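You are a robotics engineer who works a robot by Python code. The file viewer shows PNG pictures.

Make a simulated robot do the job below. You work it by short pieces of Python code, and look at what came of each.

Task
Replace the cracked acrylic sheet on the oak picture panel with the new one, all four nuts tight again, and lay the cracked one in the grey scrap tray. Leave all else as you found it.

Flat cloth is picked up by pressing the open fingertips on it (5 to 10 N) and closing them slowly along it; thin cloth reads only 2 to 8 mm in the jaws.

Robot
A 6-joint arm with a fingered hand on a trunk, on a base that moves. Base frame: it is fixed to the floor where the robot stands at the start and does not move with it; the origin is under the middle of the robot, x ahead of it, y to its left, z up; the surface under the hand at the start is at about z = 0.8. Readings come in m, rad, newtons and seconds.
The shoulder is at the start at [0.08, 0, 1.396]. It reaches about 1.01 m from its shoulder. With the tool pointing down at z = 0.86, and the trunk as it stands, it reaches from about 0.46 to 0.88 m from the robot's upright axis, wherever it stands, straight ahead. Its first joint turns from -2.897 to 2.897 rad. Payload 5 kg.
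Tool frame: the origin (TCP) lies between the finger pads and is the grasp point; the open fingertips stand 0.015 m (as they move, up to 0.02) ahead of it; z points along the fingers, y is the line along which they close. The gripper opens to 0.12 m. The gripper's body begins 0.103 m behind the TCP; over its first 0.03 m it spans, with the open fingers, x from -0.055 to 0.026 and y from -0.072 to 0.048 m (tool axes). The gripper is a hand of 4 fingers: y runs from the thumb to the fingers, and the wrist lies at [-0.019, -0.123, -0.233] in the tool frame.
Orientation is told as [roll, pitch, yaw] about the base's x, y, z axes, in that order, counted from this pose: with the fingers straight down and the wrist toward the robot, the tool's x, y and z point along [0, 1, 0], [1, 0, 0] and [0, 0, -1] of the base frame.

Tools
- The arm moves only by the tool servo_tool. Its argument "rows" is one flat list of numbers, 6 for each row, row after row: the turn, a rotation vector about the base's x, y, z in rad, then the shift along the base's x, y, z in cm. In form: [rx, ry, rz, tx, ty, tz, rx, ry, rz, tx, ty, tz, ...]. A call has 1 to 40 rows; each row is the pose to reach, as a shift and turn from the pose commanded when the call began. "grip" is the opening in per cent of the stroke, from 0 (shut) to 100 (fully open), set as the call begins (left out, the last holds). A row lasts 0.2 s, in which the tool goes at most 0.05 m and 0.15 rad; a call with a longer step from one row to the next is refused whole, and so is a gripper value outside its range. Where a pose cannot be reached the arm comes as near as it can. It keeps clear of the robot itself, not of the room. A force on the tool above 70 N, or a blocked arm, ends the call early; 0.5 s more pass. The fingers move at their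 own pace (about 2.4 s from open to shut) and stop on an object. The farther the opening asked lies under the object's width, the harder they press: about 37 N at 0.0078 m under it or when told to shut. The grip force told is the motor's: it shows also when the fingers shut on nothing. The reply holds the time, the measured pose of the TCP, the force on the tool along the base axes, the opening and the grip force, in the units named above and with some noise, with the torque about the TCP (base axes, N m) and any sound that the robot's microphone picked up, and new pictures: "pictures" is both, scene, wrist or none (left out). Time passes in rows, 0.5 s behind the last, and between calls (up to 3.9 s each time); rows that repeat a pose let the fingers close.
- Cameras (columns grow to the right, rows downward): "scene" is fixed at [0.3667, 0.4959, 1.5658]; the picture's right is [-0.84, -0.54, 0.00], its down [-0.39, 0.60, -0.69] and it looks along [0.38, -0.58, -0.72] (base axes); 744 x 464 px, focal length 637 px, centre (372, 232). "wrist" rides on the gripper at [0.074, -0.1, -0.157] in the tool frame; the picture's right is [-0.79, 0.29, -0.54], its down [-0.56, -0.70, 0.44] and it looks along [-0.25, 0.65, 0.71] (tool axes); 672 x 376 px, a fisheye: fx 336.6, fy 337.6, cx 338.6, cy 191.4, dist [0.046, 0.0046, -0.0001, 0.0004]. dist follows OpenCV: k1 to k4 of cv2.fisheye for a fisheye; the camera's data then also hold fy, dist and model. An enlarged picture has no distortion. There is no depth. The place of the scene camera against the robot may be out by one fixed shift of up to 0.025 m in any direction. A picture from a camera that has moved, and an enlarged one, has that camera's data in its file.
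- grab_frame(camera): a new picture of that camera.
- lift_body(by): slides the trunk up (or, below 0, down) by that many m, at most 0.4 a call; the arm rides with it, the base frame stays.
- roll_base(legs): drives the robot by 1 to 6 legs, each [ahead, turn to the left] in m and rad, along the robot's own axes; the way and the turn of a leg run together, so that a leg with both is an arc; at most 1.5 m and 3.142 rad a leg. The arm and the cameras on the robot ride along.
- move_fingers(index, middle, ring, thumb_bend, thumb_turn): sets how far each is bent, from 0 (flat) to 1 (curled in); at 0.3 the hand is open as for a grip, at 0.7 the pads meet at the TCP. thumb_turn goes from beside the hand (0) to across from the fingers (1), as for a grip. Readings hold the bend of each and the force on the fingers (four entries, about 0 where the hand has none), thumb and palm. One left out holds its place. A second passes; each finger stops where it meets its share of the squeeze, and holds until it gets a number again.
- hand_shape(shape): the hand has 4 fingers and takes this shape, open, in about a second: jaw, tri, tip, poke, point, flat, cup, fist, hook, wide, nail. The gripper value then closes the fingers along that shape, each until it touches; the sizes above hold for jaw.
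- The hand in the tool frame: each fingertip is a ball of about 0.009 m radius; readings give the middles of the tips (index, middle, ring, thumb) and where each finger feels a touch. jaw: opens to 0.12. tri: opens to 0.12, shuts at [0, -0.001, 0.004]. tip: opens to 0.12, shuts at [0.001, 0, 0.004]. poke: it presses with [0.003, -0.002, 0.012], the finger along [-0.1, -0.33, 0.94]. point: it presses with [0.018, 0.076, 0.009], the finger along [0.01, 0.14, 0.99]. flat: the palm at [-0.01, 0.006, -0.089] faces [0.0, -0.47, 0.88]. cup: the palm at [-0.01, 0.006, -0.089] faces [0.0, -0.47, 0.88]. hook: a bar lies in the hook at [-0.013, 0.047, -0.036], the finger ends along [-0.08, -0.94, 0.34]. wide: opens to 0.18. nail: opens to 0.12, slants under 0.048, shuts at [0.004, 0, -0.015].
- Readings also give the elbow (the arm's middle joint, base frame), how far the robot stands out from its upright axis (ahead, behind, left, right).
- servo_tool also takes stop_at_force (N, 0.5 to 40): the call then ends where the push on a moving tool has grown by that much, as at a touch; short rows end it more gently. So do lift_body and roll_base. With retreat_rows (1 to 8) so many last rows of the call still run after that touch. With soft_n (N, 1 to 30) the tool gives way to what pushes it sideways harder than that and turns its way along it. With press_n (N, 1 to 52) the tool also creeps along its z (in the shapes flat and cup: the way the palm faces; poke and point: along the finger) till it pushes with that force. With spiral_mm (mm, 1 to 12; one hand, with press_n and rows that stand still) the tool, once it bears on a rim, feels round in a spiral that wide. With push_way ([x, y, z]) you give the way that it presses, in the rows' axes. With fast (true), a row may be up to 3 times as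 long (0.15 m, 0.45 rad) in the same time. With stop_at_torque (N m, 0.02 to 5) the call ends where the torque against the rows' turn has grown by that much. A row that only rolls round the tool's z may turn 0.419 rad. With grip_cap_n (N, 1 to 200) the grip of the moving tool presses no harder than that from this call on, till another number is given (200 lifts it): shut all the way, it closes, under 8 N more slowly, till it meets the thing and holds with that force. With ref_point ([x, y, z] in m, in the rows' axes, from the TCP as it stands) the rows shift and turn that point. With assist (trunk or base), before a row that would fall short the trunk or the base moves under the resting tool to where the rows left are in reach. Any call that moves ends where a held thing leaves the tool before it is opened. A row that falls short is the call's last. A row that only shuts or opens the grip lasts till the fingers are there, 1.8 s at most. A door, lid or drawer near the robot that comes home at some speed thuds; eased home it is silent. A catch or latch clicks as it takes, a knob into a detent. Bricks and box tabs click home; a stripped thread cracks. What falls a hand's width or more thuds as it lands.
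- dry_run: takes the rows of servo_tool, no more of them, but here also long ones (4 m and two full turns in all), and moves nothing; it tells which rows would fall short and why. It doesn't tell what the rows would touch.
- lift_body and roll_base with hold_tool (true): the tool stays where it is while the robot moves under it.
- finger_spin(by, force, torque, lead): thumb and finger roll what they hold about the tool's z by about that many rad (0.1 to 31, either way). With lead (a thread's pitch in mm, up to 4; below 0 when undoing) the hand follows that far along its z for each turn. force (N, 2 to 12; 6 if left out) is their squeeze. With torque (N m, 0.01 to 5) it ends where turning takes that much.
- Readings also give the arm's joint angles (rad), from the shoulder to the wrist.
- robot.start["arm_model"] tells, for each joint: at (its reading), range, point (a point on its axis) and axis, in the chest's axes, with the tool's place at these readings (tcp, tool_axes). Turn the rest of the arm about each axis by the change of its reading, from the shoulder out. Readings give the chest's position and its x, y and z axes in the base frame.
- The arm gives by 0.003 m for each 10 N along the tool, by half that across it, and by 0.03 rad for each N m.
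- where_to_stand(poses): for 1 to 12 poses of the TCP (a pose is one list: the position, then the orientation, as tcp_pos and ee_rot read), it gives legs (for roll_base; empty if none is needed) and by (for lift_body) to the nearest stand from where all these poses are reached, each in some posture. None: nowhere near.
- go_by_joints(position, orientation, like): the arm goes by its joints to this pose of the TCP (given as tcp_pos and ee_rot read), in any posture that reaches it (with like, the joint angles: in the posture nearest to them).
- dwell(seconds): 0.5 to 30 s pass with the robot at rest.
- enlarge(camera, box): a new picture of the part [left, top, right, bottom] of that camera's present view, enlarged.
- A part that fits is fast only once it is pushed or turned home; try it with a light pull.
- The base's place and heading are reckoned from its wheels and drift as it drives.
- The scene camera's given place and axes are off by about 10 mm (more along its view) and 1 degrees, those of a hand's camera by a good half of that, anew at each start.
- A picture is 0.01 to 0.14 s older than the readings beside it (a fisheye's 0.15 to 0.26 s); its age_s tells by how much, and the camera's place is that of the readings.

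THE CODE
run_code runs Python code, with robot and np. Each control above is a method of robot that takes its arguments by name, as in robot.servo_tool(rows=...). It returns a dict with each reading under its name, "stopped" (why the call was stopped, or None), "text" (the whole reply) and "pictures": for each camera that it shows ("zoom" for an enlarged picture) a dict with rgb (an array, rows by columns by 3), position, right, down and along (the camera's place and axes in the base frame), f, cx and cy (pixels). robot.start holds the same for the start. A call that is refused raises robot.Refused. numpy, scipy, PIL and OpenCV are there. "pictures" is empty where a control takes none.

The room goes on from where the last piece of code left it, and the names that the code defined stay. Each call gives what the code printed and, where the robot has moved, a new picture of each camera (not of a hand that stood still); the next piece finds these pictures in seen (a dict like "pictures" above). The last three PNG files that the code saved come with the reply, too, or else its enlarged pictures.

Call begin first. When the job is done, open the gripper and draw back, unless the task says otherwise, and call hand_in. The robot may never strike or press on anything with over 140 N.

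Request:
begin()

```text
The code runs in /workdir/runs/start0.
t: 0.0
tcp_pos: [0.573, 0.4282, 0.9744]
ee_rot: [0.0, 0.001, 0.001]
ft_force: [0.7, -0.3, -0.5]
wrist_torque: [0.01, -0.02, 0.0]
width: 0.1196
grip_force: 0.1
shape: jaw
bend: [0.3, 0.3, 0.3, 0.3, 0.97]
finger forces: [0.0, 0.1, 0.0, 0.1, 0.0, 0.0]
fingertips: [[0.0087, 0.0677, 0.0037], [-0.0143, 0.0686, 0.0057], [-0.0362, 0.0689, -0.0001], [0.0005, -0.0697, 0.0022]]
joint angles: [-0.833, 0.532, 0.0, 1.585, -0.463, -1.641, 0.686]
elbow: [0.2409, 0.1778, 1.0665]
trunk travel left (down, up): [-0.675, 0.165]
robot x, y, heading: [-0.0015, 0.0043, -0.003]
stands out: [0.665, 0.296, 0.517, 0.338]
chest position: [0.0003, 0.0005, 1.3965]
chest axes: [[1.0, 0.0, -0.0001], [0.0, 1.0, -0.0001], [0.0001, 0.0001, 1.0]]
at 0 s; pictures: scene, wrist
```

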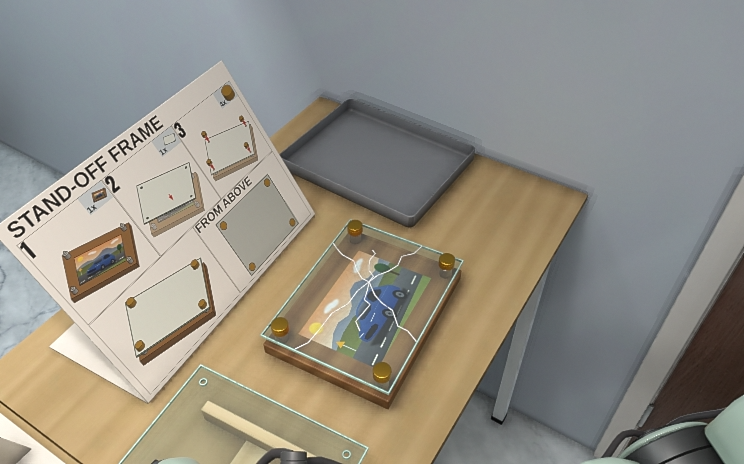

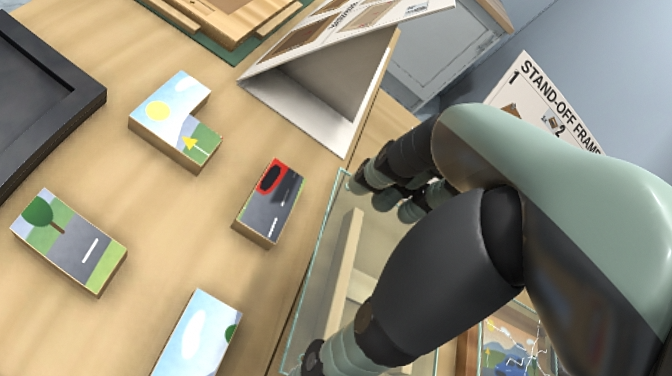

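```python
import json
from PIL import Image
print({k:(v if k not in ('pictures',) else None) for k,v in robot.start.items()})
for k,p in robot.start['pictures'].items():
    print(k,{a:b for a,b in p.items() if a!='rgb'})
r=robot.enlarge(camera='scene',box=[0,50,320,410]); Image.fromarray(r['pictures']['zoom']['rgb']).save('a.png')
r=robot.enlarge(camera='scene',box=[240,200,480,420]); Image.fromarray(r['pictures']['zoom']['rgb']).save('b.png')
r=robot.enlarge(camera='scene',box=[100,340,400,464]); Image.fromarray(r['pictures']['zoom']['rgb']).save('c.png')
print({a:b for a,b in r['pictures']['zoom'].items() if a!='rgb'}, r['pictures']['zoom']['rgb'].shape)
```

```text
{'stopped': None, 'text': 't: 0.0\ntcp_pos: [0.573, 0.4282, 0.9744]\nee_rot: [0.0, 0.001, 0.001]\nft_force: [0.7, -0.3, -0.5]\nwrist_torque: [0.01, -0.02, 0.0]\nwidth: 0.1196\ngrip_force: 0.1\nshape: jaw\nbend: [0.3, 0.3, 0.3, 0.3, 0.97]\nfinger forces: [0.0, 0.1, 0.0, 0.1, 0.0, 0.0]\nfingertips: [[0.0087, 0.0677, 0.0037], [-0.0143, 0.0686, 0.0057], [-0.0362, 0.0689, -0.0001], [0.0005, -0.0697, 0.0022]]\njoint angles: [-0.833, 0.532, 0.0, 1.585, -0.463, -1.641, 0.686]\nelbow: [0.2409, 0.1778, 1.0665]\ntrunk travel left (down, up): [-0.675, 0.165]\nrobot x, y, heading: [-0.0015, 0.0043, -0.003]\nstands out: [0.665, 0.296, 0.517, 0.338]\nchest position: [0.0003, 0.0005, 1.3965]\nchest axes: [[1.0, 0.0, -0.0001], [0.0, 1.0, -0.0001], [0.0001, 0.0001, 1.0]]', 't': 0.0, 'tcp_pos': [0.573, 0.4282, 0.9744], 'ee_rot': [0.0, 0.001, 0.001], 'ft_force': [0.7, -0.3, -0.5], 'wrist_torque': [0.01, -0.02, 0.0], 'width': 0.1196, 'grip_force': 0.1, 'shape': 'jaw', 'bend': [0.3, 0.3, 0.3, 0.3, 0.97], 'finger forces': [0.0, 0.1, 0.0, 0.1, 0.0, 0.0], 'fingertips': [[0.0087, 0.0677, 0.0037], [-0.0143, 0.0686, 0.0057], [-0.0362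, 0.0689, -0.0001], [0.0005, -0.0697, 0.0022]], 'joint angles': [-0.833, 0.532, 0.0, 1.585, -0.463, -1.641, 0.686], 'elbow': [0.2409, 0.1778, 1.0665], 'trunk travel left (down, up)': [-0.675, 0.165], 'robot x, y, heading': [-0.0015, 0.0043, -0.003], 'stands out': [0.665, 0.296, 0.517, 0.338], 'chest position': [0.0003, 0.0005, 1.3965], 'chest axes': [[1.0, 0.0, -0.0001], [0.0, 1.0, -0.0001], [0.0001, 0.0001, 1.0]], 'pictures': None, 'arm_model': {'at': [-0.83217, 0.53198, 0.0, 1.58563, -0.46181, -1.63991, 0.68557], 'range': [[-2.86234, 2.86234], [-1.15192, 2.16421], [0.0, 0.0], [0.03491, 2.56563], [-2.86234, 2.86234], [-2.00713, 2.00713], [-3.00197, 3.00197]], 'point': [[0.0799, -0.0002, 0.1051], [0.0799, -0.0002, 0.0001], [0.1216, 0.0456, -0.1052], [0.2414, 0.1772, -0.3311], [0.3175, 0.2608, -0.3076], [0.4505, 0.4067, -0.1874], [0.4926, 0.4067, -0.2433]], 'axis': [[0.0001, 0.0001, -1.0], [0.7393, -0.6733, 0.0], [0.0, 0.0, 0.0], [0.7393, -0.6733, 0.0], [0.5751, 0.6315, 0.5201], [0.5059, -0.7741, 0.3805], [0.6016, 0.0005, -0.7988]], 'slides': [False, False, False, False, False, False, False], 'tcp': [0.5733, 0.4263, -0.4204], 'tool_axes': [[-0.0003, 1.0, 0.0005], [1.0, 0.0003, -0.0002], [-0.0002, 0.0005, -1.0]]}}
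scene {'position': array([0.3667, 0.4959, 1.5658]), 'right': array([-0.8394, -0.5435,  0.    ]), 'down': array([-0.3908,  0.6035, -0.695 ]), 'along': array([ 0.3778, -0.5834, -0.719 ]), 'f': 637.4, 'cx': 372.0, 'cy': 232.0, 'age_s': 0.075}
wrist {'position': array([0.4747, 0.4993, 1.1328]), 'right': array([ 0.2896, -0.7893,  0.5413]), 'down': array([-0.7008, -0.5601, -0.4419]), 'along': array([ 0.652 , -0.2514, -0.7153]), 'f': 336.6, 'cx': 338.6, 'cy': 191.4, 'fy': 337.6, 'dist': array([ 0.046 ,  0.0046, -0.0001,  0.0004]), 'model': 'fisheye', 'age_s': 0.177}
{'position': array([0.3667, 0.4959, 1.5658]), 'right': array([-0.8394, -0.5435,  0.    ]), 'down': array([-0.3908,  0.6035, -0.695 ]), 'along': array([ 0.3778, -0.5834, -0.719 ]), 'f': 1580.8, 'cx': 674.6, 'cy': -111.4, 'age_s': 0.075} (464, 744, 3)
at 0 s; pictures: a.png, b.png, c.png
```

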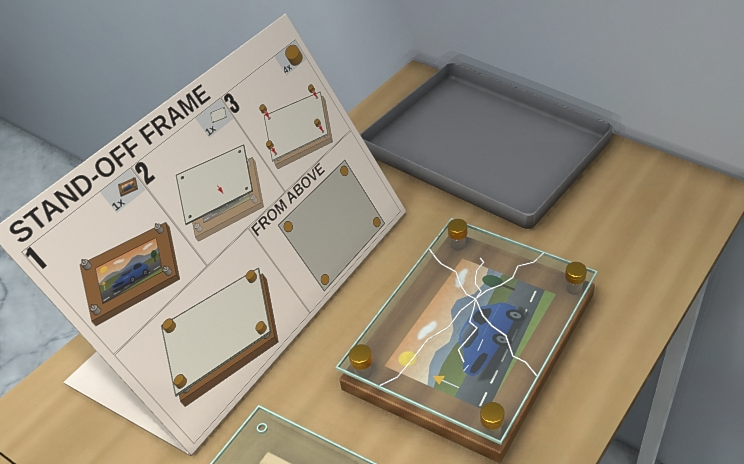

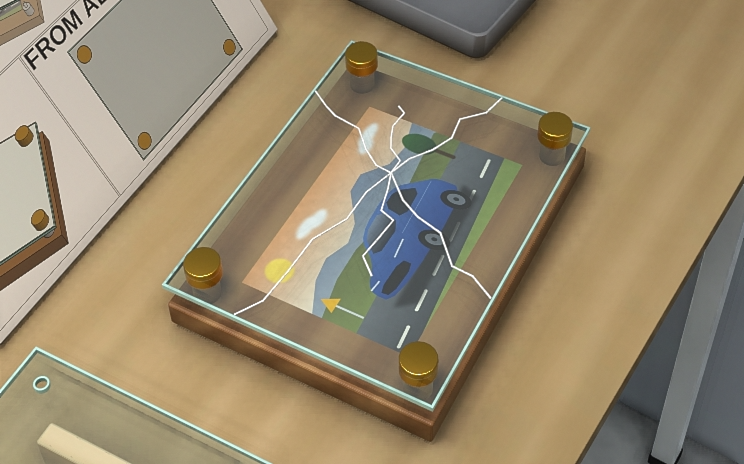

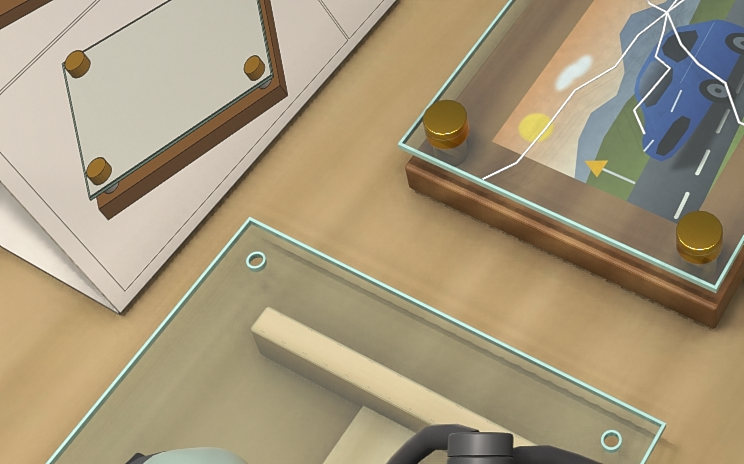

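```python
import cv2
from scipy.spatial.transform import Rotation as Rot
np.set_printoptions(precision=4,suppress=True,linewidth=150)
def ray(p,u,v):
    x=(u-p['cx'])/p['f']; y=(v-p['cy'])/p.get('fy',p['f'])
    if p.get('model')=='fisheye':
        td=np.hypot(x,y); k=p['dist']; t=td
        for i in range(20):
            t=td/(1+k[0]*t**2+k[1]*t**4+k[2]*t**6+k[3]*t**8)
        s=np.sin(t)/max(td,1e-9)
        d=np.array(p['right'])*x*s+np.array(p['down'])*y*s+np.array(p['along'])*np.cos(t)
    else:
        d=np.array(p['right'])*x+np.array(p['down'])*y+np.array(p['along'])
    return np.array(p['position']),d/np.linalg.norm(d)
def bp(p,u,v,z):
    o,d=ray(p,u,v); return o+d*(z-o[2])/d[2]
def proj(p,X):
    q=np.array(X)-np.array(p['position']); x,y,z=q@p['right'],q@p['down'],q@p['along']
    if p.get('model')=='fisheye':
        r=np.hypot(x,y); t=np.arctan2(r,z); k=p['dist']; td=t*(1+k[0]*t**2+k[1]*t**4+k[2]*t**6+k[3]*t**8)
        return np.array([p['cx']+p['f']*td*x/r,p['cy']+p['fy']*td*y/r])
    return np.array([p['cx']+p['f']*x/z,p['cy']+p.get('fy',p['f'])*y/z])
def tri(obs):
    A=np.zeros((3,3));b=np.zeros(3);L=[]
    for p,u,v in obs:
        o,d=ray(p,u,v);M=np.eye(3)-np.outer(d,d);A+=M;b+=M@o;L.append((o,M))
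    X=np.linalg.solve(A,b);return X,[round(float(np.linalg.norm(M@(X-o))),4) for o,M in L]
S0=robot.start['pictures']['scene']; W0=robot.start['pictures']['wrist']
for n,(u,v,z) in dict(nutA=(355,226,.86),nutB=(447,259,.86),nutC=(382,369,.86),nutD=(280,324,.86),c1=(351,220,.845),c2=(463,261,.845),c3=(388,392,.845),c4=(262,335,.845),pan=(389,409,.8),
  new1=(201,365,.84),new2=(367,447,.84),h1=(203,382,.84),h2=(346,454,.84),t1=(350,99,.82),t2=(476,146,.82),t3=(412,219,.82),t4=(280,158,.82),tab1=(587,193,.8),tab2=(430,464,.8),tab3=(322,97,.8),card1=(315,213,.8),card2=(149,402,.8),card3=(50,346,.8)).items():
    print(n,bp(S0,u,v,z))
```

```text
nutA [ 0.7668 -0.0733  0.86  ]
nutB [ 0.6142 -0.0905  0.86  ]
nutC [0.5948 0.1202 0.86  ]
nutD [0.7479 0.1359 0.86  ]
c1 [ 0.7882 -0.0931  0.845 ]
c2 [ 0.5973 -0.1125  0.845 ]
c3 [0.5754 0.1364 0.845 ]
c4 [0.7651 0.1559 0.845 ]
pan [0.574  0.1346 0.8   ]
new1 [0.8047 0.2341 0.84  ]
new2 [0.559 0.21  0.84 ]
h1 [0.7848 0.2514 0.84  ]
h2 [0.5751 0.2308 0.84  ]
t1 [ 1.0012 -0.4014  0.82  ]
t2 [ 0.7169 -0.4029  0.82  ]
t3 [ 0.7192 -0.1705  0.82  ]
t4 [ 1.0027 -0.1759  0.82  ]
tab1 [ 0.5009 -0.4139  0.8   ]
tab2 [0.4921 0.1703 0.8   ]
tab3 [ 1.0717 -0.3995  0.8   ]
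card1 [ 0.8761 -0.1103  0.8   ]
card2 [0.847  0.2992 0.8   ]
card3 [1.0314 0.3135 0.8   ]
at 0 s; pictures: none, as the robot has not moved
```

```python
R0=np.array([[0,1,0],[1,0,0],[0,0,-1.]]).T
def Rof(e): return Rot.from_euler('xyz',e).as_matrix()@R0
def eof(R): return Rot.from_matrix(R@R0.T).as_euler('xyz')
class St: pass
st=St(); st.p=np.array(robot.start['tcp_pos']); st.R=Rof([0,0,0]); st.last=robot.start
def brief(r,extra=()):
    print('t',r['t'],'stop',r['stopped'],'pos',r['tcp_pos'],'rot',r['ee_rot'],'F',r['ft_force'],'T',r['wrist_torque'],'w',r['width'],'g',r['grip_force'],'ff',r.get('finger forces'))
    known=('t:','tcp_pos','ee_rot','ft_force:','wrist_torque','width','grip_force','shape','bend','finger forces','fingertips','joint angles','elbow','trunk travel','robot x','stands out','chest')
    for l in r['text'].split('\n'):
        if not l.startswith(known) or any(l.startswith(e) for e in extra): print('   |',l)
def sync(r=None):
    r=r or st.last; st.p=np.array(r['tcp_pos']); st.R=Rof(r['ee_rot'])
def mkrows(p,R,step=0.03,rstep=0.1,p0=None,R0_=None):
    p0=st.p if p0 is None else p0; Ra=st.R if R0_ is None else R0_
    d=np.array(p)-p0; rv=Rot.from_matrix(R@Ra.T).as_rotvec()
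    n=max(1,int(np.ceil(max(np.linalg.norm(d)/step,np.linalg.norm(rv)/rstep))))
    return [list(rv*i/n)+list(d*100*i/n) for i in range(1,n+1)]
def go(p=None,R=None,step=0.03,rstep=0.1,hold=0,quiet=False,extra=(),**kw):
    p=st.p.copy() if p is None else np.array(p,float); R=st.R if R is None else R
    while True:
        rows=mkrows(p,R,step,rstep)
        part=len(rows)+hold>40
        rows=rows[:min(36,len(rows)-1)] if part else rows+[rows[-1]]*hold
        r=robot.servo_tool(rows=[float(x) for row in rows for x in row],**kw); st.last=r
        if r['stopped']:
            sync(r); break
        st.p=st.p+np.array(rows[-1][3:])/100; st.R=Rot.from_rotvec(rows[-1][:3]).as_matrix()@st.R
        if not part: break
    if any(k in kw for k in ('press_n','soft_n')): sync(r)
    if not quiet or r['stopped']: brief(r,extra)
    return r
def dry(p,R):
    rows=mkrows(p,R,0.05,0.15)
    if len(rows)>40: rows=rows[len(rows)//40::len(rows)//40+1]+[rows[-1]]
    print(robot.dry_run(rows=[float(x) for row in rows for x in row])['text'])
def save(p,name): Image.fromarray(p['rgb']).save(name)
def zoom(cam,box,name=None):
    p=robot.enlarge(camera=cam,box=[int(b) for b in box])['pictures']['zoom']
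    if name: save(p,name)
    return p
def grab(cam): return robot.grab_frame(camera=cam)['pictures'][cam]
dry([0.52,0.35,1.12],Rof([0,0,0]))
r=go([0.52,0.35,1.12],Rof([0,0,0]),extra=('joint','elbow'))
```

```text
would fall short: row 4 (row 4: joint 5 at its end (1 is at the shoulder); short by 0.027 m and 0.0 rad; the last pose is in reach with the trunk moved by 0.05 m; with assist the robot looks for a place from which the rows are in reach)
fingertips at the last pose, as now bent (base frame): [[0.588, 0.356, 1.117], [0.589, 0.334, 1.116], [0.589, 0.312, 1.121], [0.451, 0.348, 1.119]]
t 1.6 stop None pos [0.5307, 0.3603, 1.0982] rot [0.0, 0.001, 0.001] F [-0.1, -0.2, 0.1] T [0.0, -0.01, 0.01] w 0.1197 g 0.0 ff [0.0, 0.1, 0.1, 0.0, 0.1, 0.0]
   | joint angles: [-0.806, 0.562, 0.0, 1.986, -0.501, -2.014, 0.463]
   | elbow: [0.2527, 0.1817, 1.0711]
   | out of reach, approached as far as the arm can: row 6 (row 6: joint 5 at its end (1 is at the shoulder); short by 0.026 m and 0.0 rad)
   | joints allow a turn about the tool's z of: [0.0, -1.396]
at 2 s; pictures: scene, wrist
```

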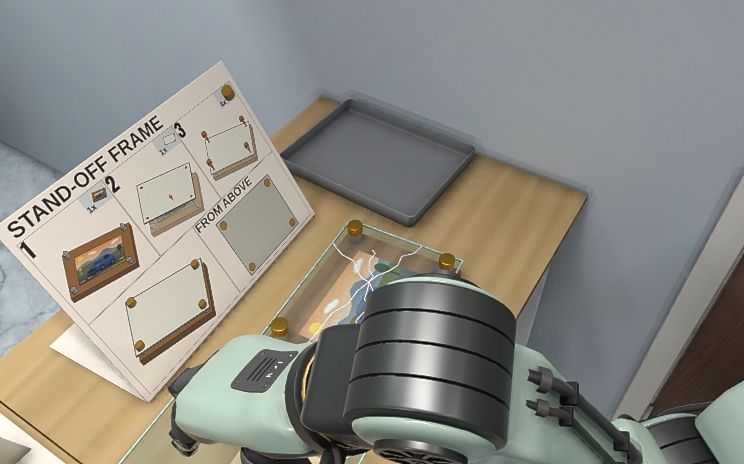

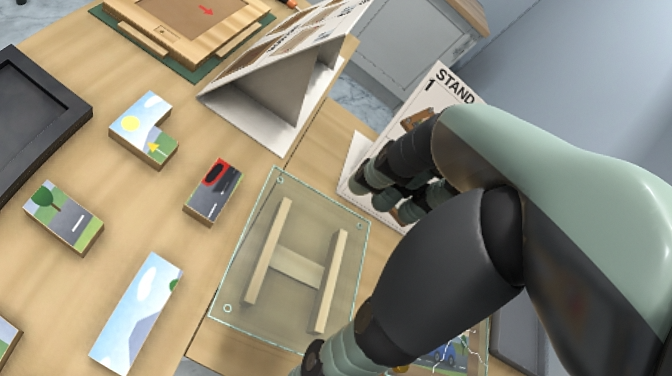

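```python
sync()
AM=robot.start['arm_model']
JI=[0,1,3,4,5,6]
def fk(q,chest=np.zeros(3),full=False):
    R=np.eye(3);t=np.zeros(3);pts=[]
    for i in JI:
        a=np.array(AM['axis'][i]);a=a/np.linalg.norm(a);c=np.array(AM['point'][i])
        pts.append(R@c+t+chest)
        Ri=Rot.from_rotvec(a*(q[i]-AM['at'][i])).as_matrix()
        t=t+R@(c-Ri@c);R=R@Ri
    out=(R@np.array(AM['tcp'])+t+chest,R@np.array(AM['tool_axes']).T)
    return out+(pts,) if full else out
r=st.last
print(fk(r['joint angles'],np.array(r['chest position'])),r['tcp_pos'],r['chest position'])
W1=seen['wrist']
z1=zoom('wrist',[190,150,400,376],'a.png')
print({a:b for a,b in z1.items() if a!='rgb'})
```

```text
(array([0.53  , 0.3606, 1.0999]), array([[-0.0006,  1.    , -0.    ],
       [ 1.    ,  0.0006,  0.0002],
       [ 0.0002, -0.    , -1.    ]])) [0.5307, 0.3603, 1.0982] [0.0005, 0.0008, 1.3965]
{'position': array([0.4298, 0.4338, 1.2571]), 'right': array([ 0.2866, -0.7906,  0.5412]), 'down': array([-0.7012, -0.558 , -0.4439]), 'along': array([ 0.6529, -0.2523, -0.7142]), 'f': 873.9, 'cx': 472.9, 'cy': 113.9, 'age_s': 0.16}
at 2 s; pictures: a.png
```

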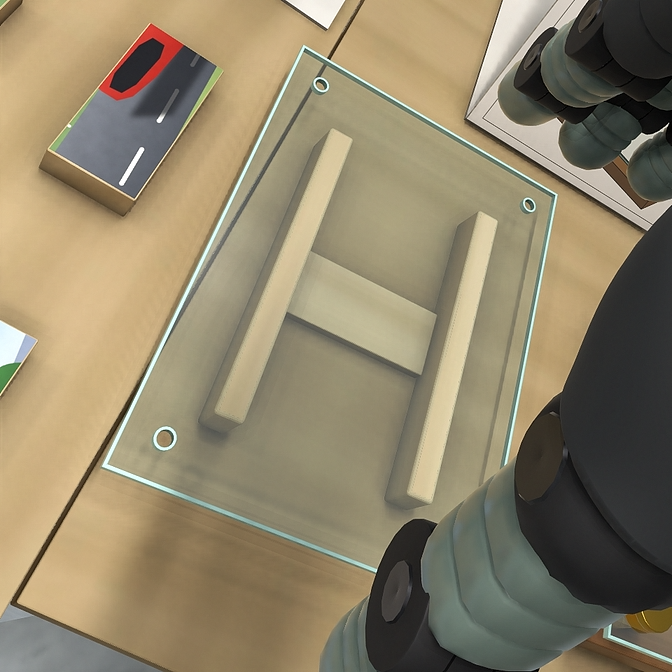

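```python
from scipy.optimize import least_squares
LO=np.array([a for a,b in AM['range']]);HI=np.array([b for a,b in AM['range']])
def ik(p,R,q0=None,chest=None):
    chest=np.array(st.last['chest position']) if chest is None else np.array(chest)
    q0=np.array(st.last['joint angles'] if q0 is None else q0,float)
    def full(x):
        q=np.zeros(7);q[JI]=x;return q
    def f(x):
        P,Q=fk(full(x),chest);return np.r_[P-p,0.3*Rot.from_matrix(Q@R.T).as_rotvec()]
    s=least_squares(f,np.clip(q0[JI],LO[JI]+1e-4,HI[JI]-1e-4),bounds=(LO[JI],HI[JI]))
    q=full(s.x);return q,np.linalg.norm(s.fun),min((q-LO)[JI].min(),(HI-q)[JI].min())
r=robot.lift_body(by=0.15);st.last=r;sync();brief(r,('chest pos','trunk'))
for P in ([0.55,0.2,1.15],[0.55,-0.05,1.1],[0.55,-0.15,1.1],[0.6,0.12,0.86],[0.77,-0.07,0.86],[0.75,0.14,0.86]):
    print(P,ik(np.array(P),Rof([0,0,0])))
```

```text
t 4.0 stop None pos [0.5305, 0.3622, 1.2496] rot [0.0, 0.001, 0.001] F [0.3, 0.5, 0.3] T [0.01, 0.0, 0.0] w 0.1197 g 0.1 ff [0.0, 0.0, 0.0, 0.0, 0.0, 0.1]
   | trunk travel left (down, up): [-0.825, 0.015]
   | chest position: [0.0008, -0.0001, 1.5434]
[0.55, 0.2, 1.15] (array([-0.4812,  0.2387,  0.    ,  2.1668, -0.2906, -1.8067,  0.3252]), np.float64(1.2727568496389351e-08), np.float64(0.20042114762220864))
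[0.55, -0.05, 1.1] (array([ 0.1971,  0.0781,  0.    ,  2.2033,  0.1182, -1.6446, -0.1494]), np.float64(7.302608678762923e-14), np.float64(0.3623320266563712))
[0.55, -0.15, 1.1] (array([ 0.4543,  0.1489,  0.    ,  2.1116,  0.2682, -1.662 , -0.3469]), np.float64(7.187634637021726e-11), np.float64(0.3451684841473148))
[0.6, 0.12, 0.86] (array([-0.2491,  0.0779,  0.    ,  1.4666, -0.1874, -0.9224,  0.3143]), np.float64(5.672289354622102e-13), np.float64(1.0847638152083814))
[0.77, -0.07, 0.86] (array([ 0.1562,  0.5894,  0.    ,  0.6938,  0.1551, -0.6492, -0.2492]), np.float64(8.410428497756932e-14), np.float64(0.6588960208339695))
[0.75, 0.14, 0.86] (array([-0.2177,  0.5284,  0.    ,  0.8023, -0.2017, -0.7066,  0.329 ]), np.float64(1.1286752404327376e-11), np.float64(0.7674080417101737))
at 4 s; pictures: scene, wrist
```

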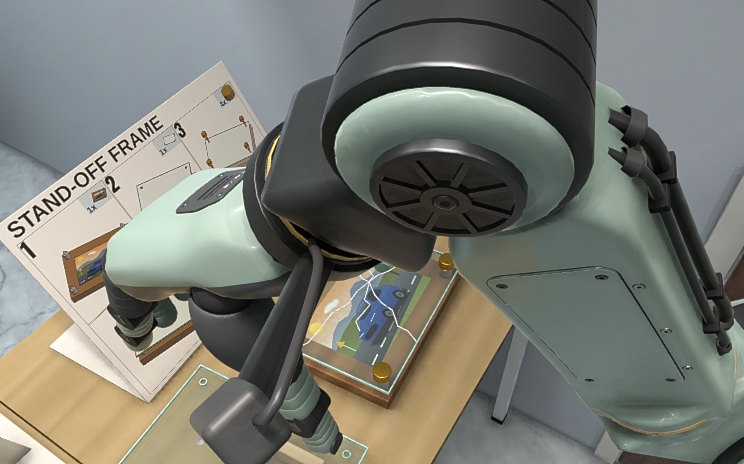

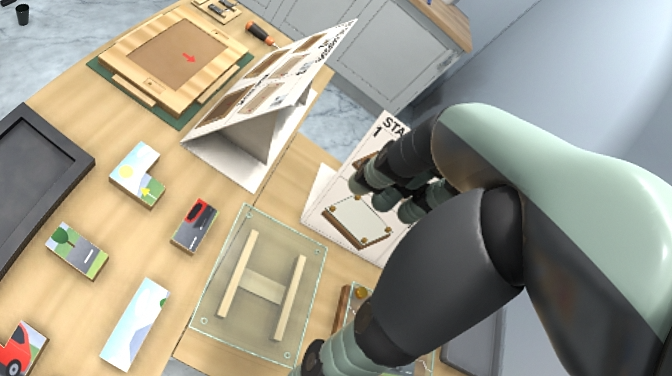

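```python
V={}
def look(name,P,half=0.17,fn=None):
    p=grab('wrist')
    c=proj(p,P); d=np.linalg.norm(np.array(P)-p['position']); h=max(20,337*half/d)
    box=[max(0,c[0]-h),max(0,c[1]-h),min(672,c[0]+h),min(376,c[1]+h)]
    z=zoom('wrist',box,fn); V[name]=z; V[name+'_full']=p; z['tcp']=(np.array(st.last['tcp_pos']),Rof(st.last['ee_rot'])); return z
look('n1',[0.68,0.31,0.83],fn='a.png')
go([0.57,0.18,1.10],Rof([0,0,0]),hold=2); look('n2',[0.68,0.31,0.83],fn='b.png')
go([0.57,0.13,0.99],Rof([0,0,0]),hold=2); look('n3',[0.68,0.31,0.83],fn='c.png')
```

```text
t 6.5 stop None pos [0.569, 0.1777, 1.0987] rot [0.005, -0.005, 0.0] F [-0.2, -0.3, -0.1] T [0.01, 0.01, -0.02] w 0.1197 g 0.1 ff [0.0, 0.1, 0.0, 0.0, 0.0, 0.0]
   | mean force: [0.39, -0.13, -0.49]
   | joints allow a turn about the tool's z of: [0.873, -1.745]
t 8.0 stop None pos [0.5697, 0.1278, 0.9911] rot [0.005, -0.005, 0.001] F [0.5, 0.1, -0.4] T [0.01, -0.01, -0.01] w 0.1197 g 0.0 ff [0.0, 0.1, 0.0, 0.0, 0.0, 0.1]
   | mean force: [0.73, 0.01, -0.58]
   | joints allow a turn about the tool's z of: [1.396, -2.094]
at 8 s; pictures: scene, wrist, a.png, b.png, c.png
```

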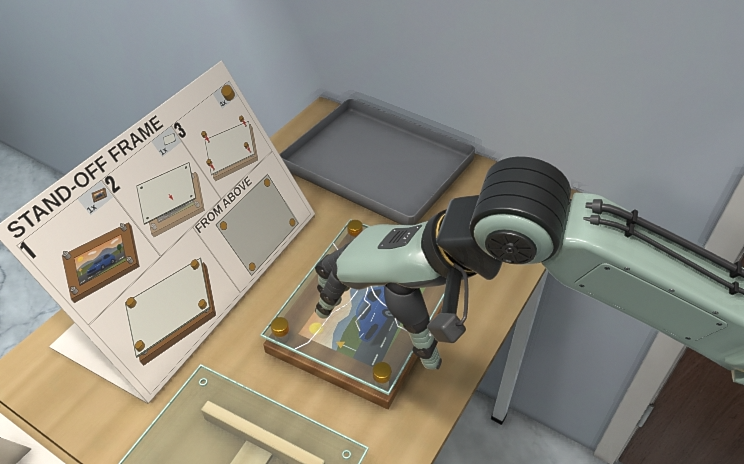

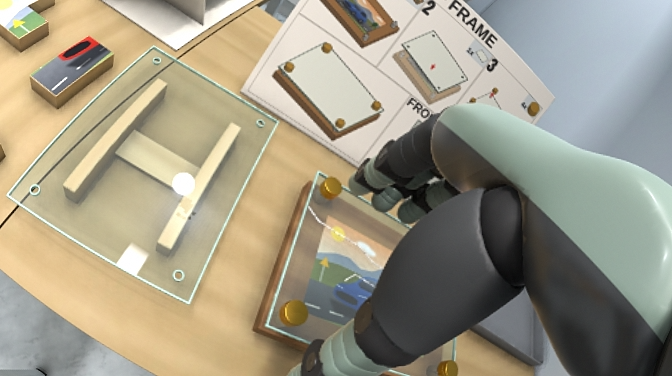

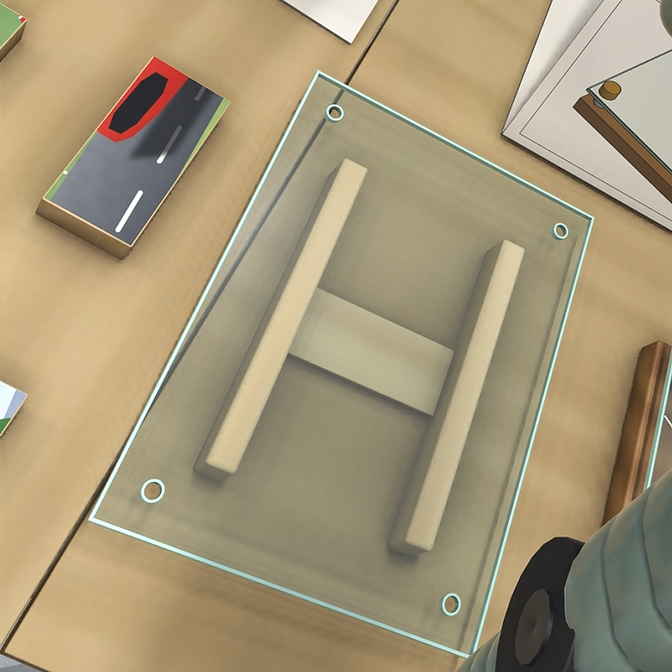

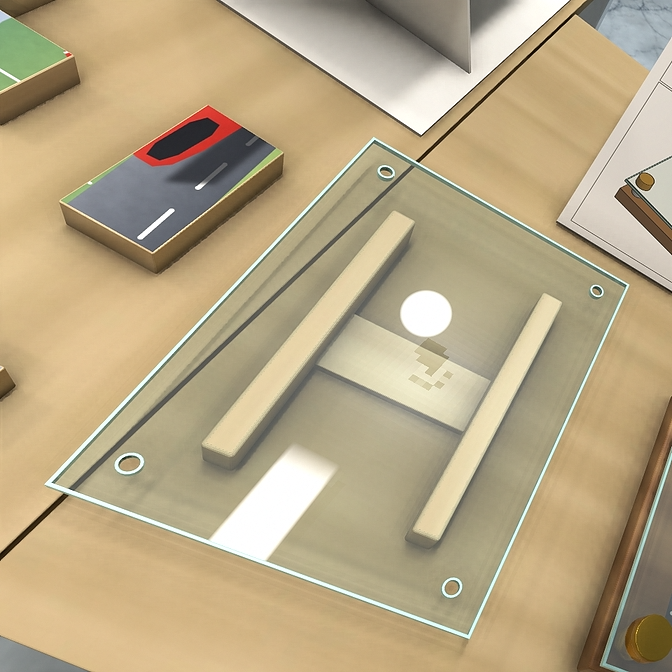

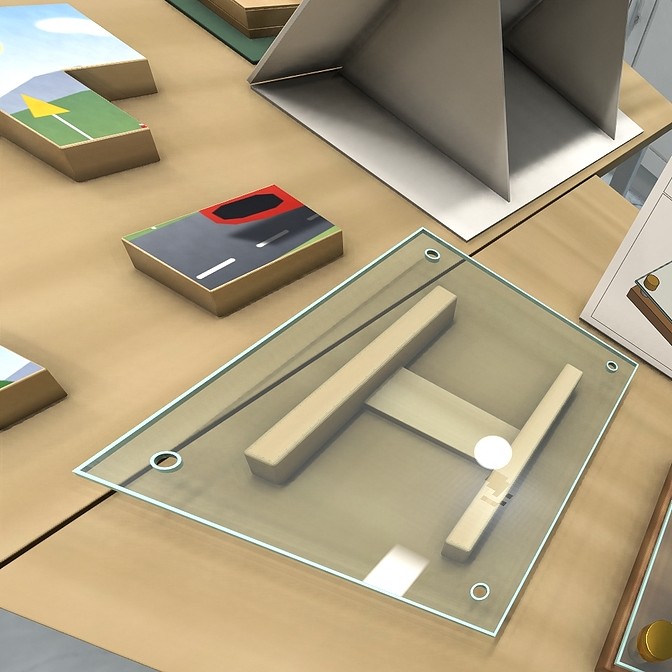

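```python
N={'hFL':[(334.5,112.5),(385.5,172.5),(432,254.5)],'hFR':[(560,231),(596.5,291),(611.5,366)],'hNL':[(152.5,490),(129,463.5),(166,460)],'hNR':[(451.5,604),(452,587),(480,591.5)],
'cFL':[(318,71),(373.5,138.5),(422,228)],'cFR':[(594,218),(629,286),(638,365)],'cNL':[(90,519),(46,485),(73,472)],'cNR':[(471,659),(470,638),(495,635)]}
NP={}
for k,o in N.items():
    NP[k],e=tri([(V['n%d'%(i+1)],*o[i]) for i in range(3)]);print(k,NP[k],e)
for a,b in (('hFL','hFR'),('hNL','hNR'),('hFL','hNL'),('hFR','hNR'),('cFL','cFR'),('cNL','cNR'),('cFL','cNL'),('cFR','cNR')): print(a,b,np.linalg.norm(NP[a]-NP[b]))
PC=[0.68,0.02,0.84]
go([0.57,-0.03,1.13],Rof([0,0,0]),hold=2); look('p1',PC,fn='a.png')
go([0.60,-0.14,1.05],Rof([0,0,0]),hold=2); look('p2',PC,fn='b.png')
go([0.55,-0.15,0.97],Rof([0,0,0]),hold=2); look('p3',PC,fn='c.png')
```

```text
hFL [0.7659 0.3838 0.8341] [0.0009, 0.0022, 0.0018]
hFR [0.7811 0.2245 0.8343] [0.0009, 0.0022, 0.0016]
hNL [0.5471 0.3629 0.8337] [0.0005, 0.0017, 0.0015]
hNR [0.562  0.2035 0.8347] [0.0007, 0.0021, 0.0017]
cFL [0.7834 0.4049 0.8346] [0.0009, 0.0023, 0.002]
cFR [0.8027 0.2061 0.8342] [0.001, 0.0019, 0.0017]
cNL [0.5253 0.3802 0.834 ] [0.0006, 0.0017, 0.0018]
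cNR [0.5447 0.1817 0.8326] [0.0006, 0.0016, 0.001]
hFL hFR 0.16002215619101476
hNL hNR 0.16011398129681315
hFL hNL 0.21984495650586552
hFR hNR 0.22011611313725338
cFL cFR 0.19981620133573313
cNL cNR 0.1994876555212798
cFL cNL 0.25923260565316664
cFR cNR 0.2591429027789004
t 10.4 stop None pos [0.5699, -0.0318, 1.1303] rot [0.005, -0.006, 0.0] F [0.5, -0.5, 0.1] T [0.01, 0.0, -0.01] w 0.1197 g 0.1 ff [0.0, 0.1, 0.1, 0.1, 0.0, 0.0]
   | mean force: [-0.06, -0.4, -0.09]
   | joints allow a turn about the tool's z of: [1.047, -1.047]
t 12.0 stop None pos [0.5981, -0.1412, 1.0496] rot [0.005, -0.006, 0.002] F [-0.6, 0.1, 0.3] T [0.01, -0.01, -0.04] w 0.1197 g 0.1 ff [0.1, 0.0, 0.0, 0.1, 0.0, 0.0]
   | mean force: [0.4, -0.27, -0.43]
   | joints allow a turn about the tool's z of: [1.745, -1.396]
t 13.3 stop None pos [0.549, -0.1521, 0.9707] rot [0.005, -0.006, 0.0] F [0.5, -0.9, 0.1] T [-0.01, -0.01, -0.01] w 0.1197 g 0.1 ff [0.0, 0.0, 0.0, 0.0, 0.0, 0.0]
   | mean force: [-0.13, -0.08, 0.39]
   | joints allow a turn about the tool's z of: [2.094, -1.571]
at 13 s; pictures: scene, wrist, a.png, b.png, c.png
```

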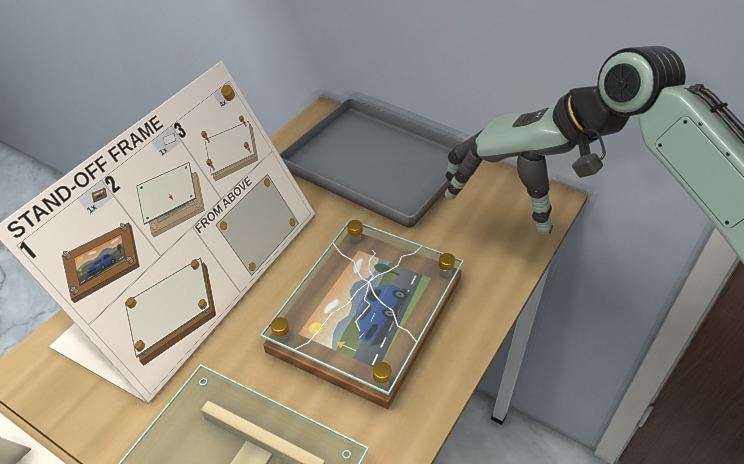

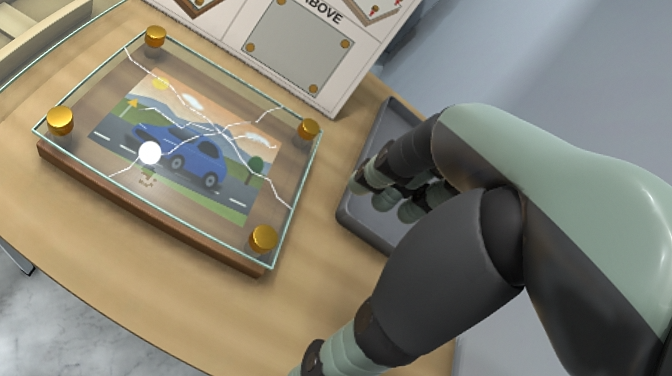

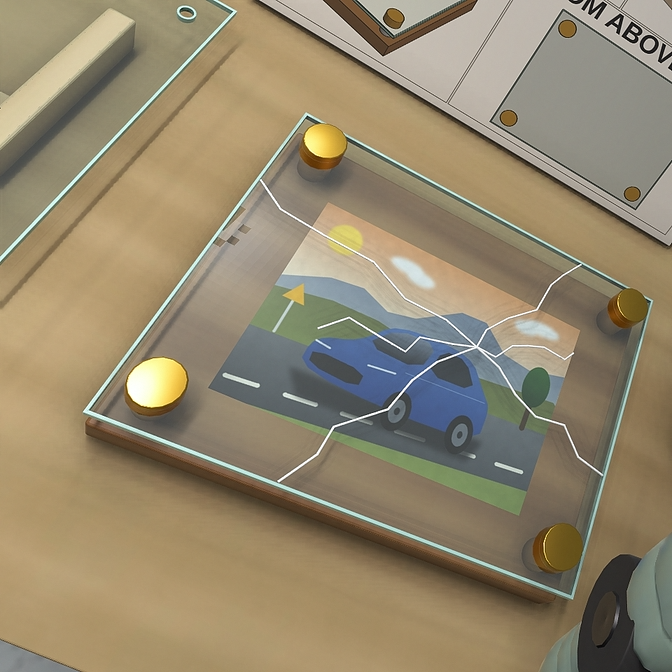

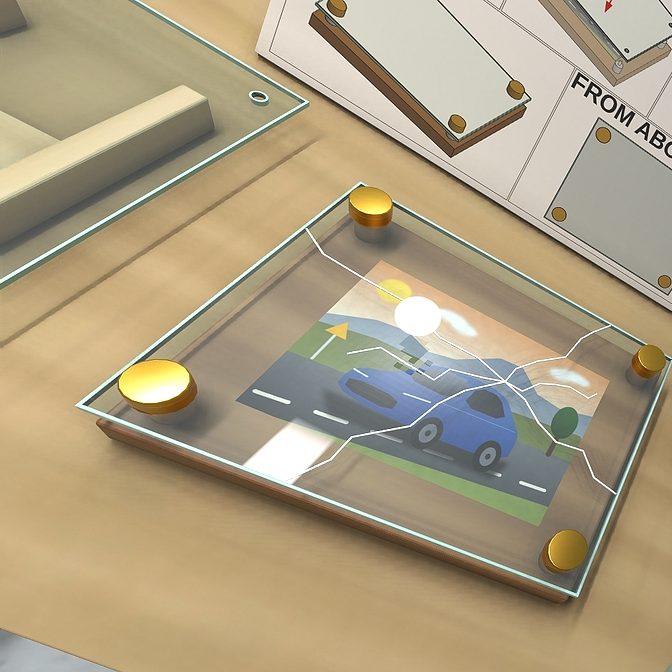

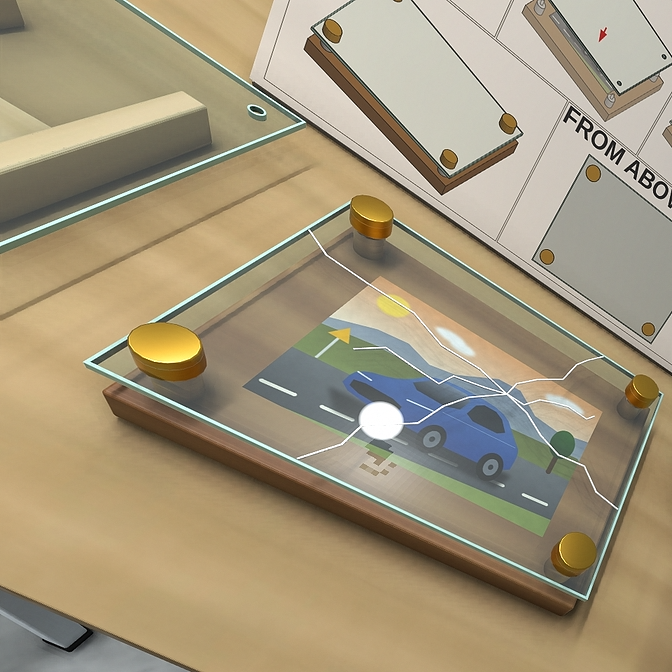

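```python
Pn={'nFL':[(323.5,143.5),(370.5,202.5),(371.5,209)],'nFR':[(629.5,306),(649.5,358.5),(642.5,387.5)],'nNL':[(157,382.5),(155,380.5),(165,343.5)],'nNR':[(560,547),(567.5,549),(577,551)],
'cFL':[(306,113),(361,182),None],'cNL':[(83,412),(76,405),(83,362)],'cNR':[(574,599),(579,597),(588,600)],'cFR':[(653,300),None,(662,394)],
'pNLtop':[(85,421),(96,424),(103,393)],'pNLbot':[(86,433),(101,441),(111,416)],'pNRbot':[(555,602),(567,602),(573,615)]}
PP={}
for k,o in Pn.items():
    PP[k],e=tri([(V['p%d'%(i+1)],*o[i]) for i in range(3) if o[i]]);print(k,PP[k],e)
for a,b in (('nFL','nFR'),('nNL','nNR'),('nFL','nNL'),('nFR','nNR')): print(a,b,np.linalg.norm(PP[a]-PP[b]))
look('t',PP['nNL']-[0,0,0.02],half=0.05,fn='a.png')
look('t',PP['nNR']-[0,0,0.02],half=0.05,fn='b.png')
zoom('scene',[350,340,430,420],'c.png');
```

```text
nFL [0.7374 0.1086 0.8581] [0.0002, 0.0004, 0.0004]
nFR [ 0.7607 -0.1101  0.8549] [0.0006, 0.0007, 0.0005]
nNL [0.5789 0.0938 0.8576] [0.0008, 0.001, 0.0008]
nNR [ 0.6014 -0.127   0.8537] [0.0001, 0.0006, 0.0005]
cFL [0.7555 0.1298 0.8472] [0.0001, 0.0001]
cNL [0.5571 0.1116 0.8444] [0.0006, 0.0007, 0.0007]
cNR [ 0.5831 -0.1501  0.8423] [0.0008, 0.0006, 0.0005]
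cFR [ 0.7849 -0.1298  0.8413] [0.0008, 0.0008]
pNLtop [0.5586 0.1122 0.8177] [0.0012, 0.0009, 0.0006]
pNLbot [0.556  0.1105 0.8024] [0.0023, 0.002, 0.001]
pNRbot [ 0.5845 -0.1526  0.8095] [0.0016, 0.0017, 0.0014]
nFL nFR 0.2200290043383337
nNL nNR 0.22201391687100183
nFL nNL 0.15918561787300436
nFR nNR 0.16024748952744552
at 13 s; pictures: a.png, b.png, c.png
```

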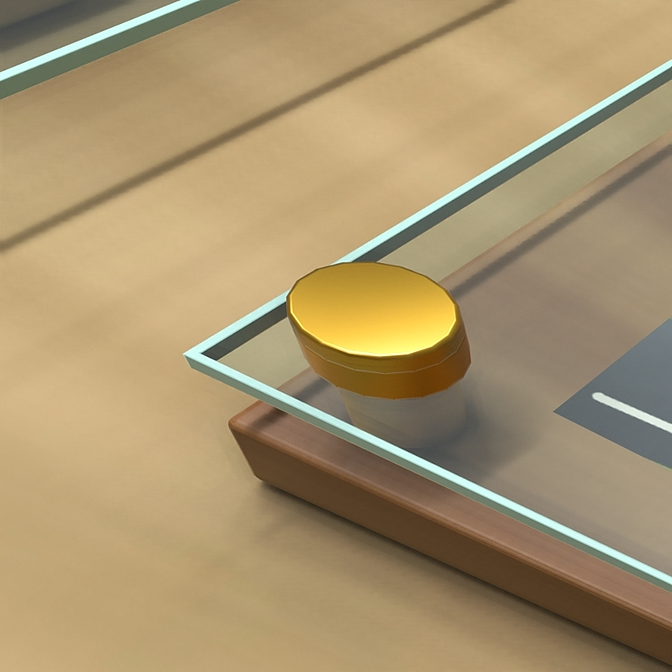

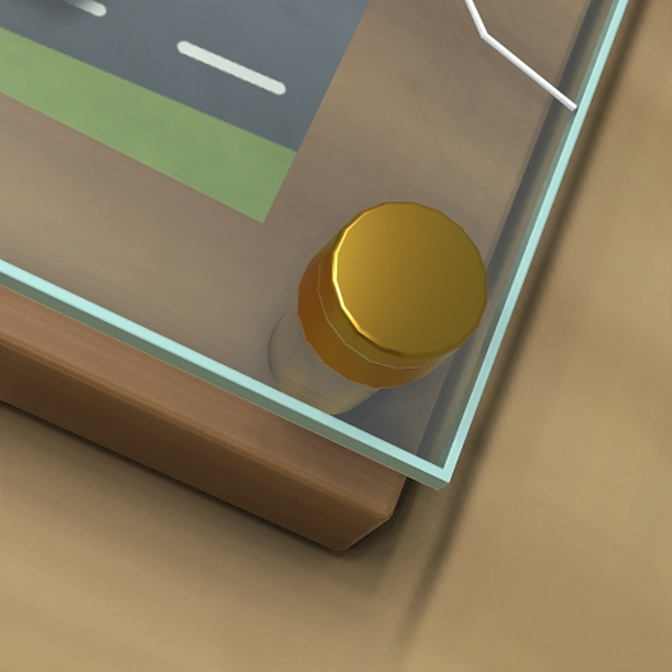

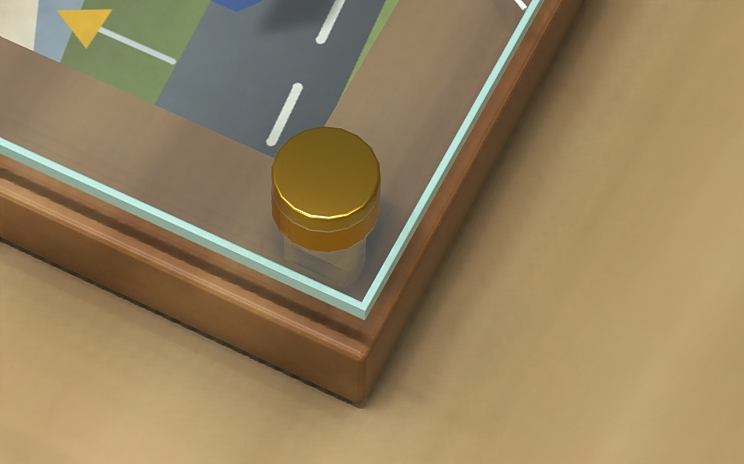

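```python
go([0.57,-0.10,1.02],Rof([0,0,0]),quiet=True)
FM={}
for b in (0.0,0.05,0.1,0.15,0.2,0.3,0.4,0.5,0.6,0.7):
    r=robot.move_fingers(index=b,middle=b,ring=b,thumb_bend=b,thumb_turn=1.0); st.last=r
    FM[b]=np.array(r['fingertips']);print(b,r['bend'],r['fingertips'],r['width'])
r=robot.hand_shape(shape='wide');print(r['bend'],r['fingertips'],r['width'])
r=robot.move_fingers(index=0,middle=0,ring=0,thumb_bend=0,thumb_turn=1.0);print(r['bend'],r['fingertips'],r['width'])
zoom('scene',[380,40,700,320],'a.png');
```

```text
0.0 [0.16, 0.05, 0.01, 0.04, 0.98] [[0.0134, 0.0933, -0.0099], [-0.014, 0.1192, -0.0172], [-0.0425, 0.1168, -0.0281], [0.0023, -0.094, -0.0093]] 0.1725
0.05 [0.05, 0.05, 0.05, 0.12, 1.0] [[0.0134, 0.1091, -0.0219], [-0.0137, 0.1192, -0.0164], [-0.041, 0.1108, -0.0224], [0.0018, -0.0925, -0.0079]] 0.1865
0.1 [0.1, 0.1, 0.1, 0.17, 0.96] [[0.0131, 0.1019, -0.0164], [-0.0148, 0.11, -0.0094], [-0.04, 0.1027, -0.0147], [0.0012, -0.0879, -0.0052]] 0.1754
0.15 [0.14, 0.15, 0.14, 0.21, 0.98] [[0.0111, 0.0951, -0.0093], [-0.0137, 0.1, -0.0031], [-0.0387, 0.0958, -0.0101], [0.0011, -0.0845, -0.0032]] 0.1635
0.2 [0.2, 0.2, 0.2, 0.24, 0.97] [[0.0103, 0.0871, -0.0052], [-0.0151, 0.0912, 0.0012], [-0.0384, 0.0874, -0.0069], [0.0008, -0.0802, -0.0016]] 0.1519
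0.3 [0.31, 0.3, 0.3, 0.3, 0.97] [[0.0074, 0.0678, 0.0039], [-0.0143, 0.0693, 0.0052], [-0.0357, 0.0702, -0.0001], [-0.0002, -0.0684, 0.0018]] 0.123
0.4 [0.39, 0.4, 0.4, 0.4, 0.99] [[0.0077, 0.0545, 0.0054], [-0.0141, 0.0536, 0.0043], [-0.0369, 0.0552, 0.0014], [-0.0002, -0.0567, 0.0028]] 0.0954
0.5 [0.5, 0.5, 0.5, 0.5, 1.0] [[0.0083, 0.04, 0.0063], [-0.0145, 0.0389, 0.005], [-0.0362, 0.0399, 0.0008], [-0.0001, -0.0405, 0.0042]] 0.0648
0.6 [0.6, 0.6, 0.6, 0.6, 1.0] [[0.0088, 0.0242, 0.0049], [-0.0146, 0.0244, 0.0051], [-0.0356, 0.0249, 0.0001], [-0.0001, -0.0251, 0.0039]] 0.0346
0.7 [0.7, 0.7, 0.7, 0.7, 1.0] [[0.0086, 0.0086, 0.005], [-0.014, 0.0091, 0.0049], [-0.036, 0.01, 0.0005], [0.0002, -0.0096, 0.0037]] 0.0062
[0.15, 0.17, 0.14, 0.0, 1.0] [[0.0076, 0.0987, -0.0186], [-0.0138, 0.0961, -0.0164], [-0.0362, 0.0975, -0.0214], [-0.0011, -0.0996, -0.0184]] 0.1786
[0.0, 0.11, 0.05, 0.08, 0.95] [[0.0152, 0.1146, -0.0287], [-0.0143, 0.1083, -0.0112], [-0.0427, 0.1106, -0.0224], [0.0025, -0.0892, -0.0063]] 0.1925
at 26 s; pictures: scene, wrist, a.png
```

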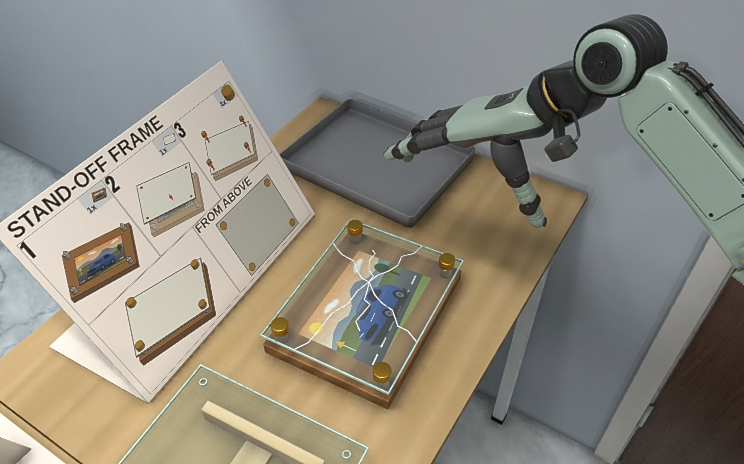

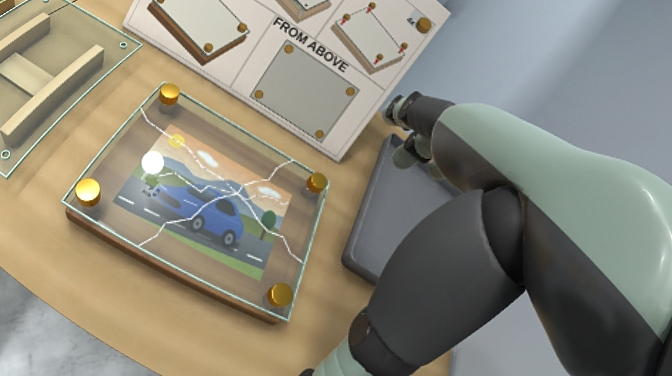

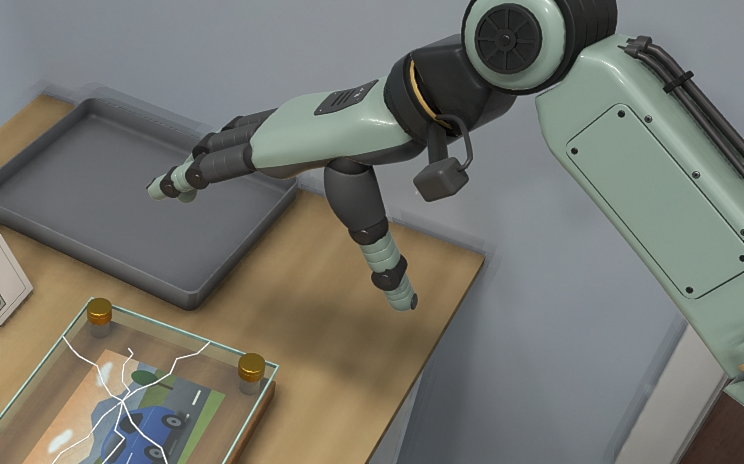

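```python
r=robot.hand_shape(shape='jaw');st.last=r
Pv=np.array([0.62,0.10,1.08])
xv=S0['position']-Pv;xv/=np.linalg.norm(xv)
yv=np.array([1,0.2,0.]);yv-=xv*(xv@yv);yv/=np.linalg.norm(yv)
Rv=np.c_[xv,yv,np.cross(xv,yv)]
print(eof(Rv),ik(Pv,Rv))
dry(Pv,Rv)
```

```text
[ 0.8208 -0.1887  0.3704] (array([ 0.2588,  0.2676,  0.    ,  1.5309,  1.0892, -1.4548, -0.3457]), np.float64(1.0572547619304894e-13), np.float64(0.5522931608949564))
every row is in reach
fingertips at the last pose, as now bent (base frame): [[0.68, 0.13, 1.097], [0.688, 0.117, 1.08], [0.7, 0.103, 1.068], [0.555, 0.075, 1.065]]
at 27 s; pictures: scene, wrist
```

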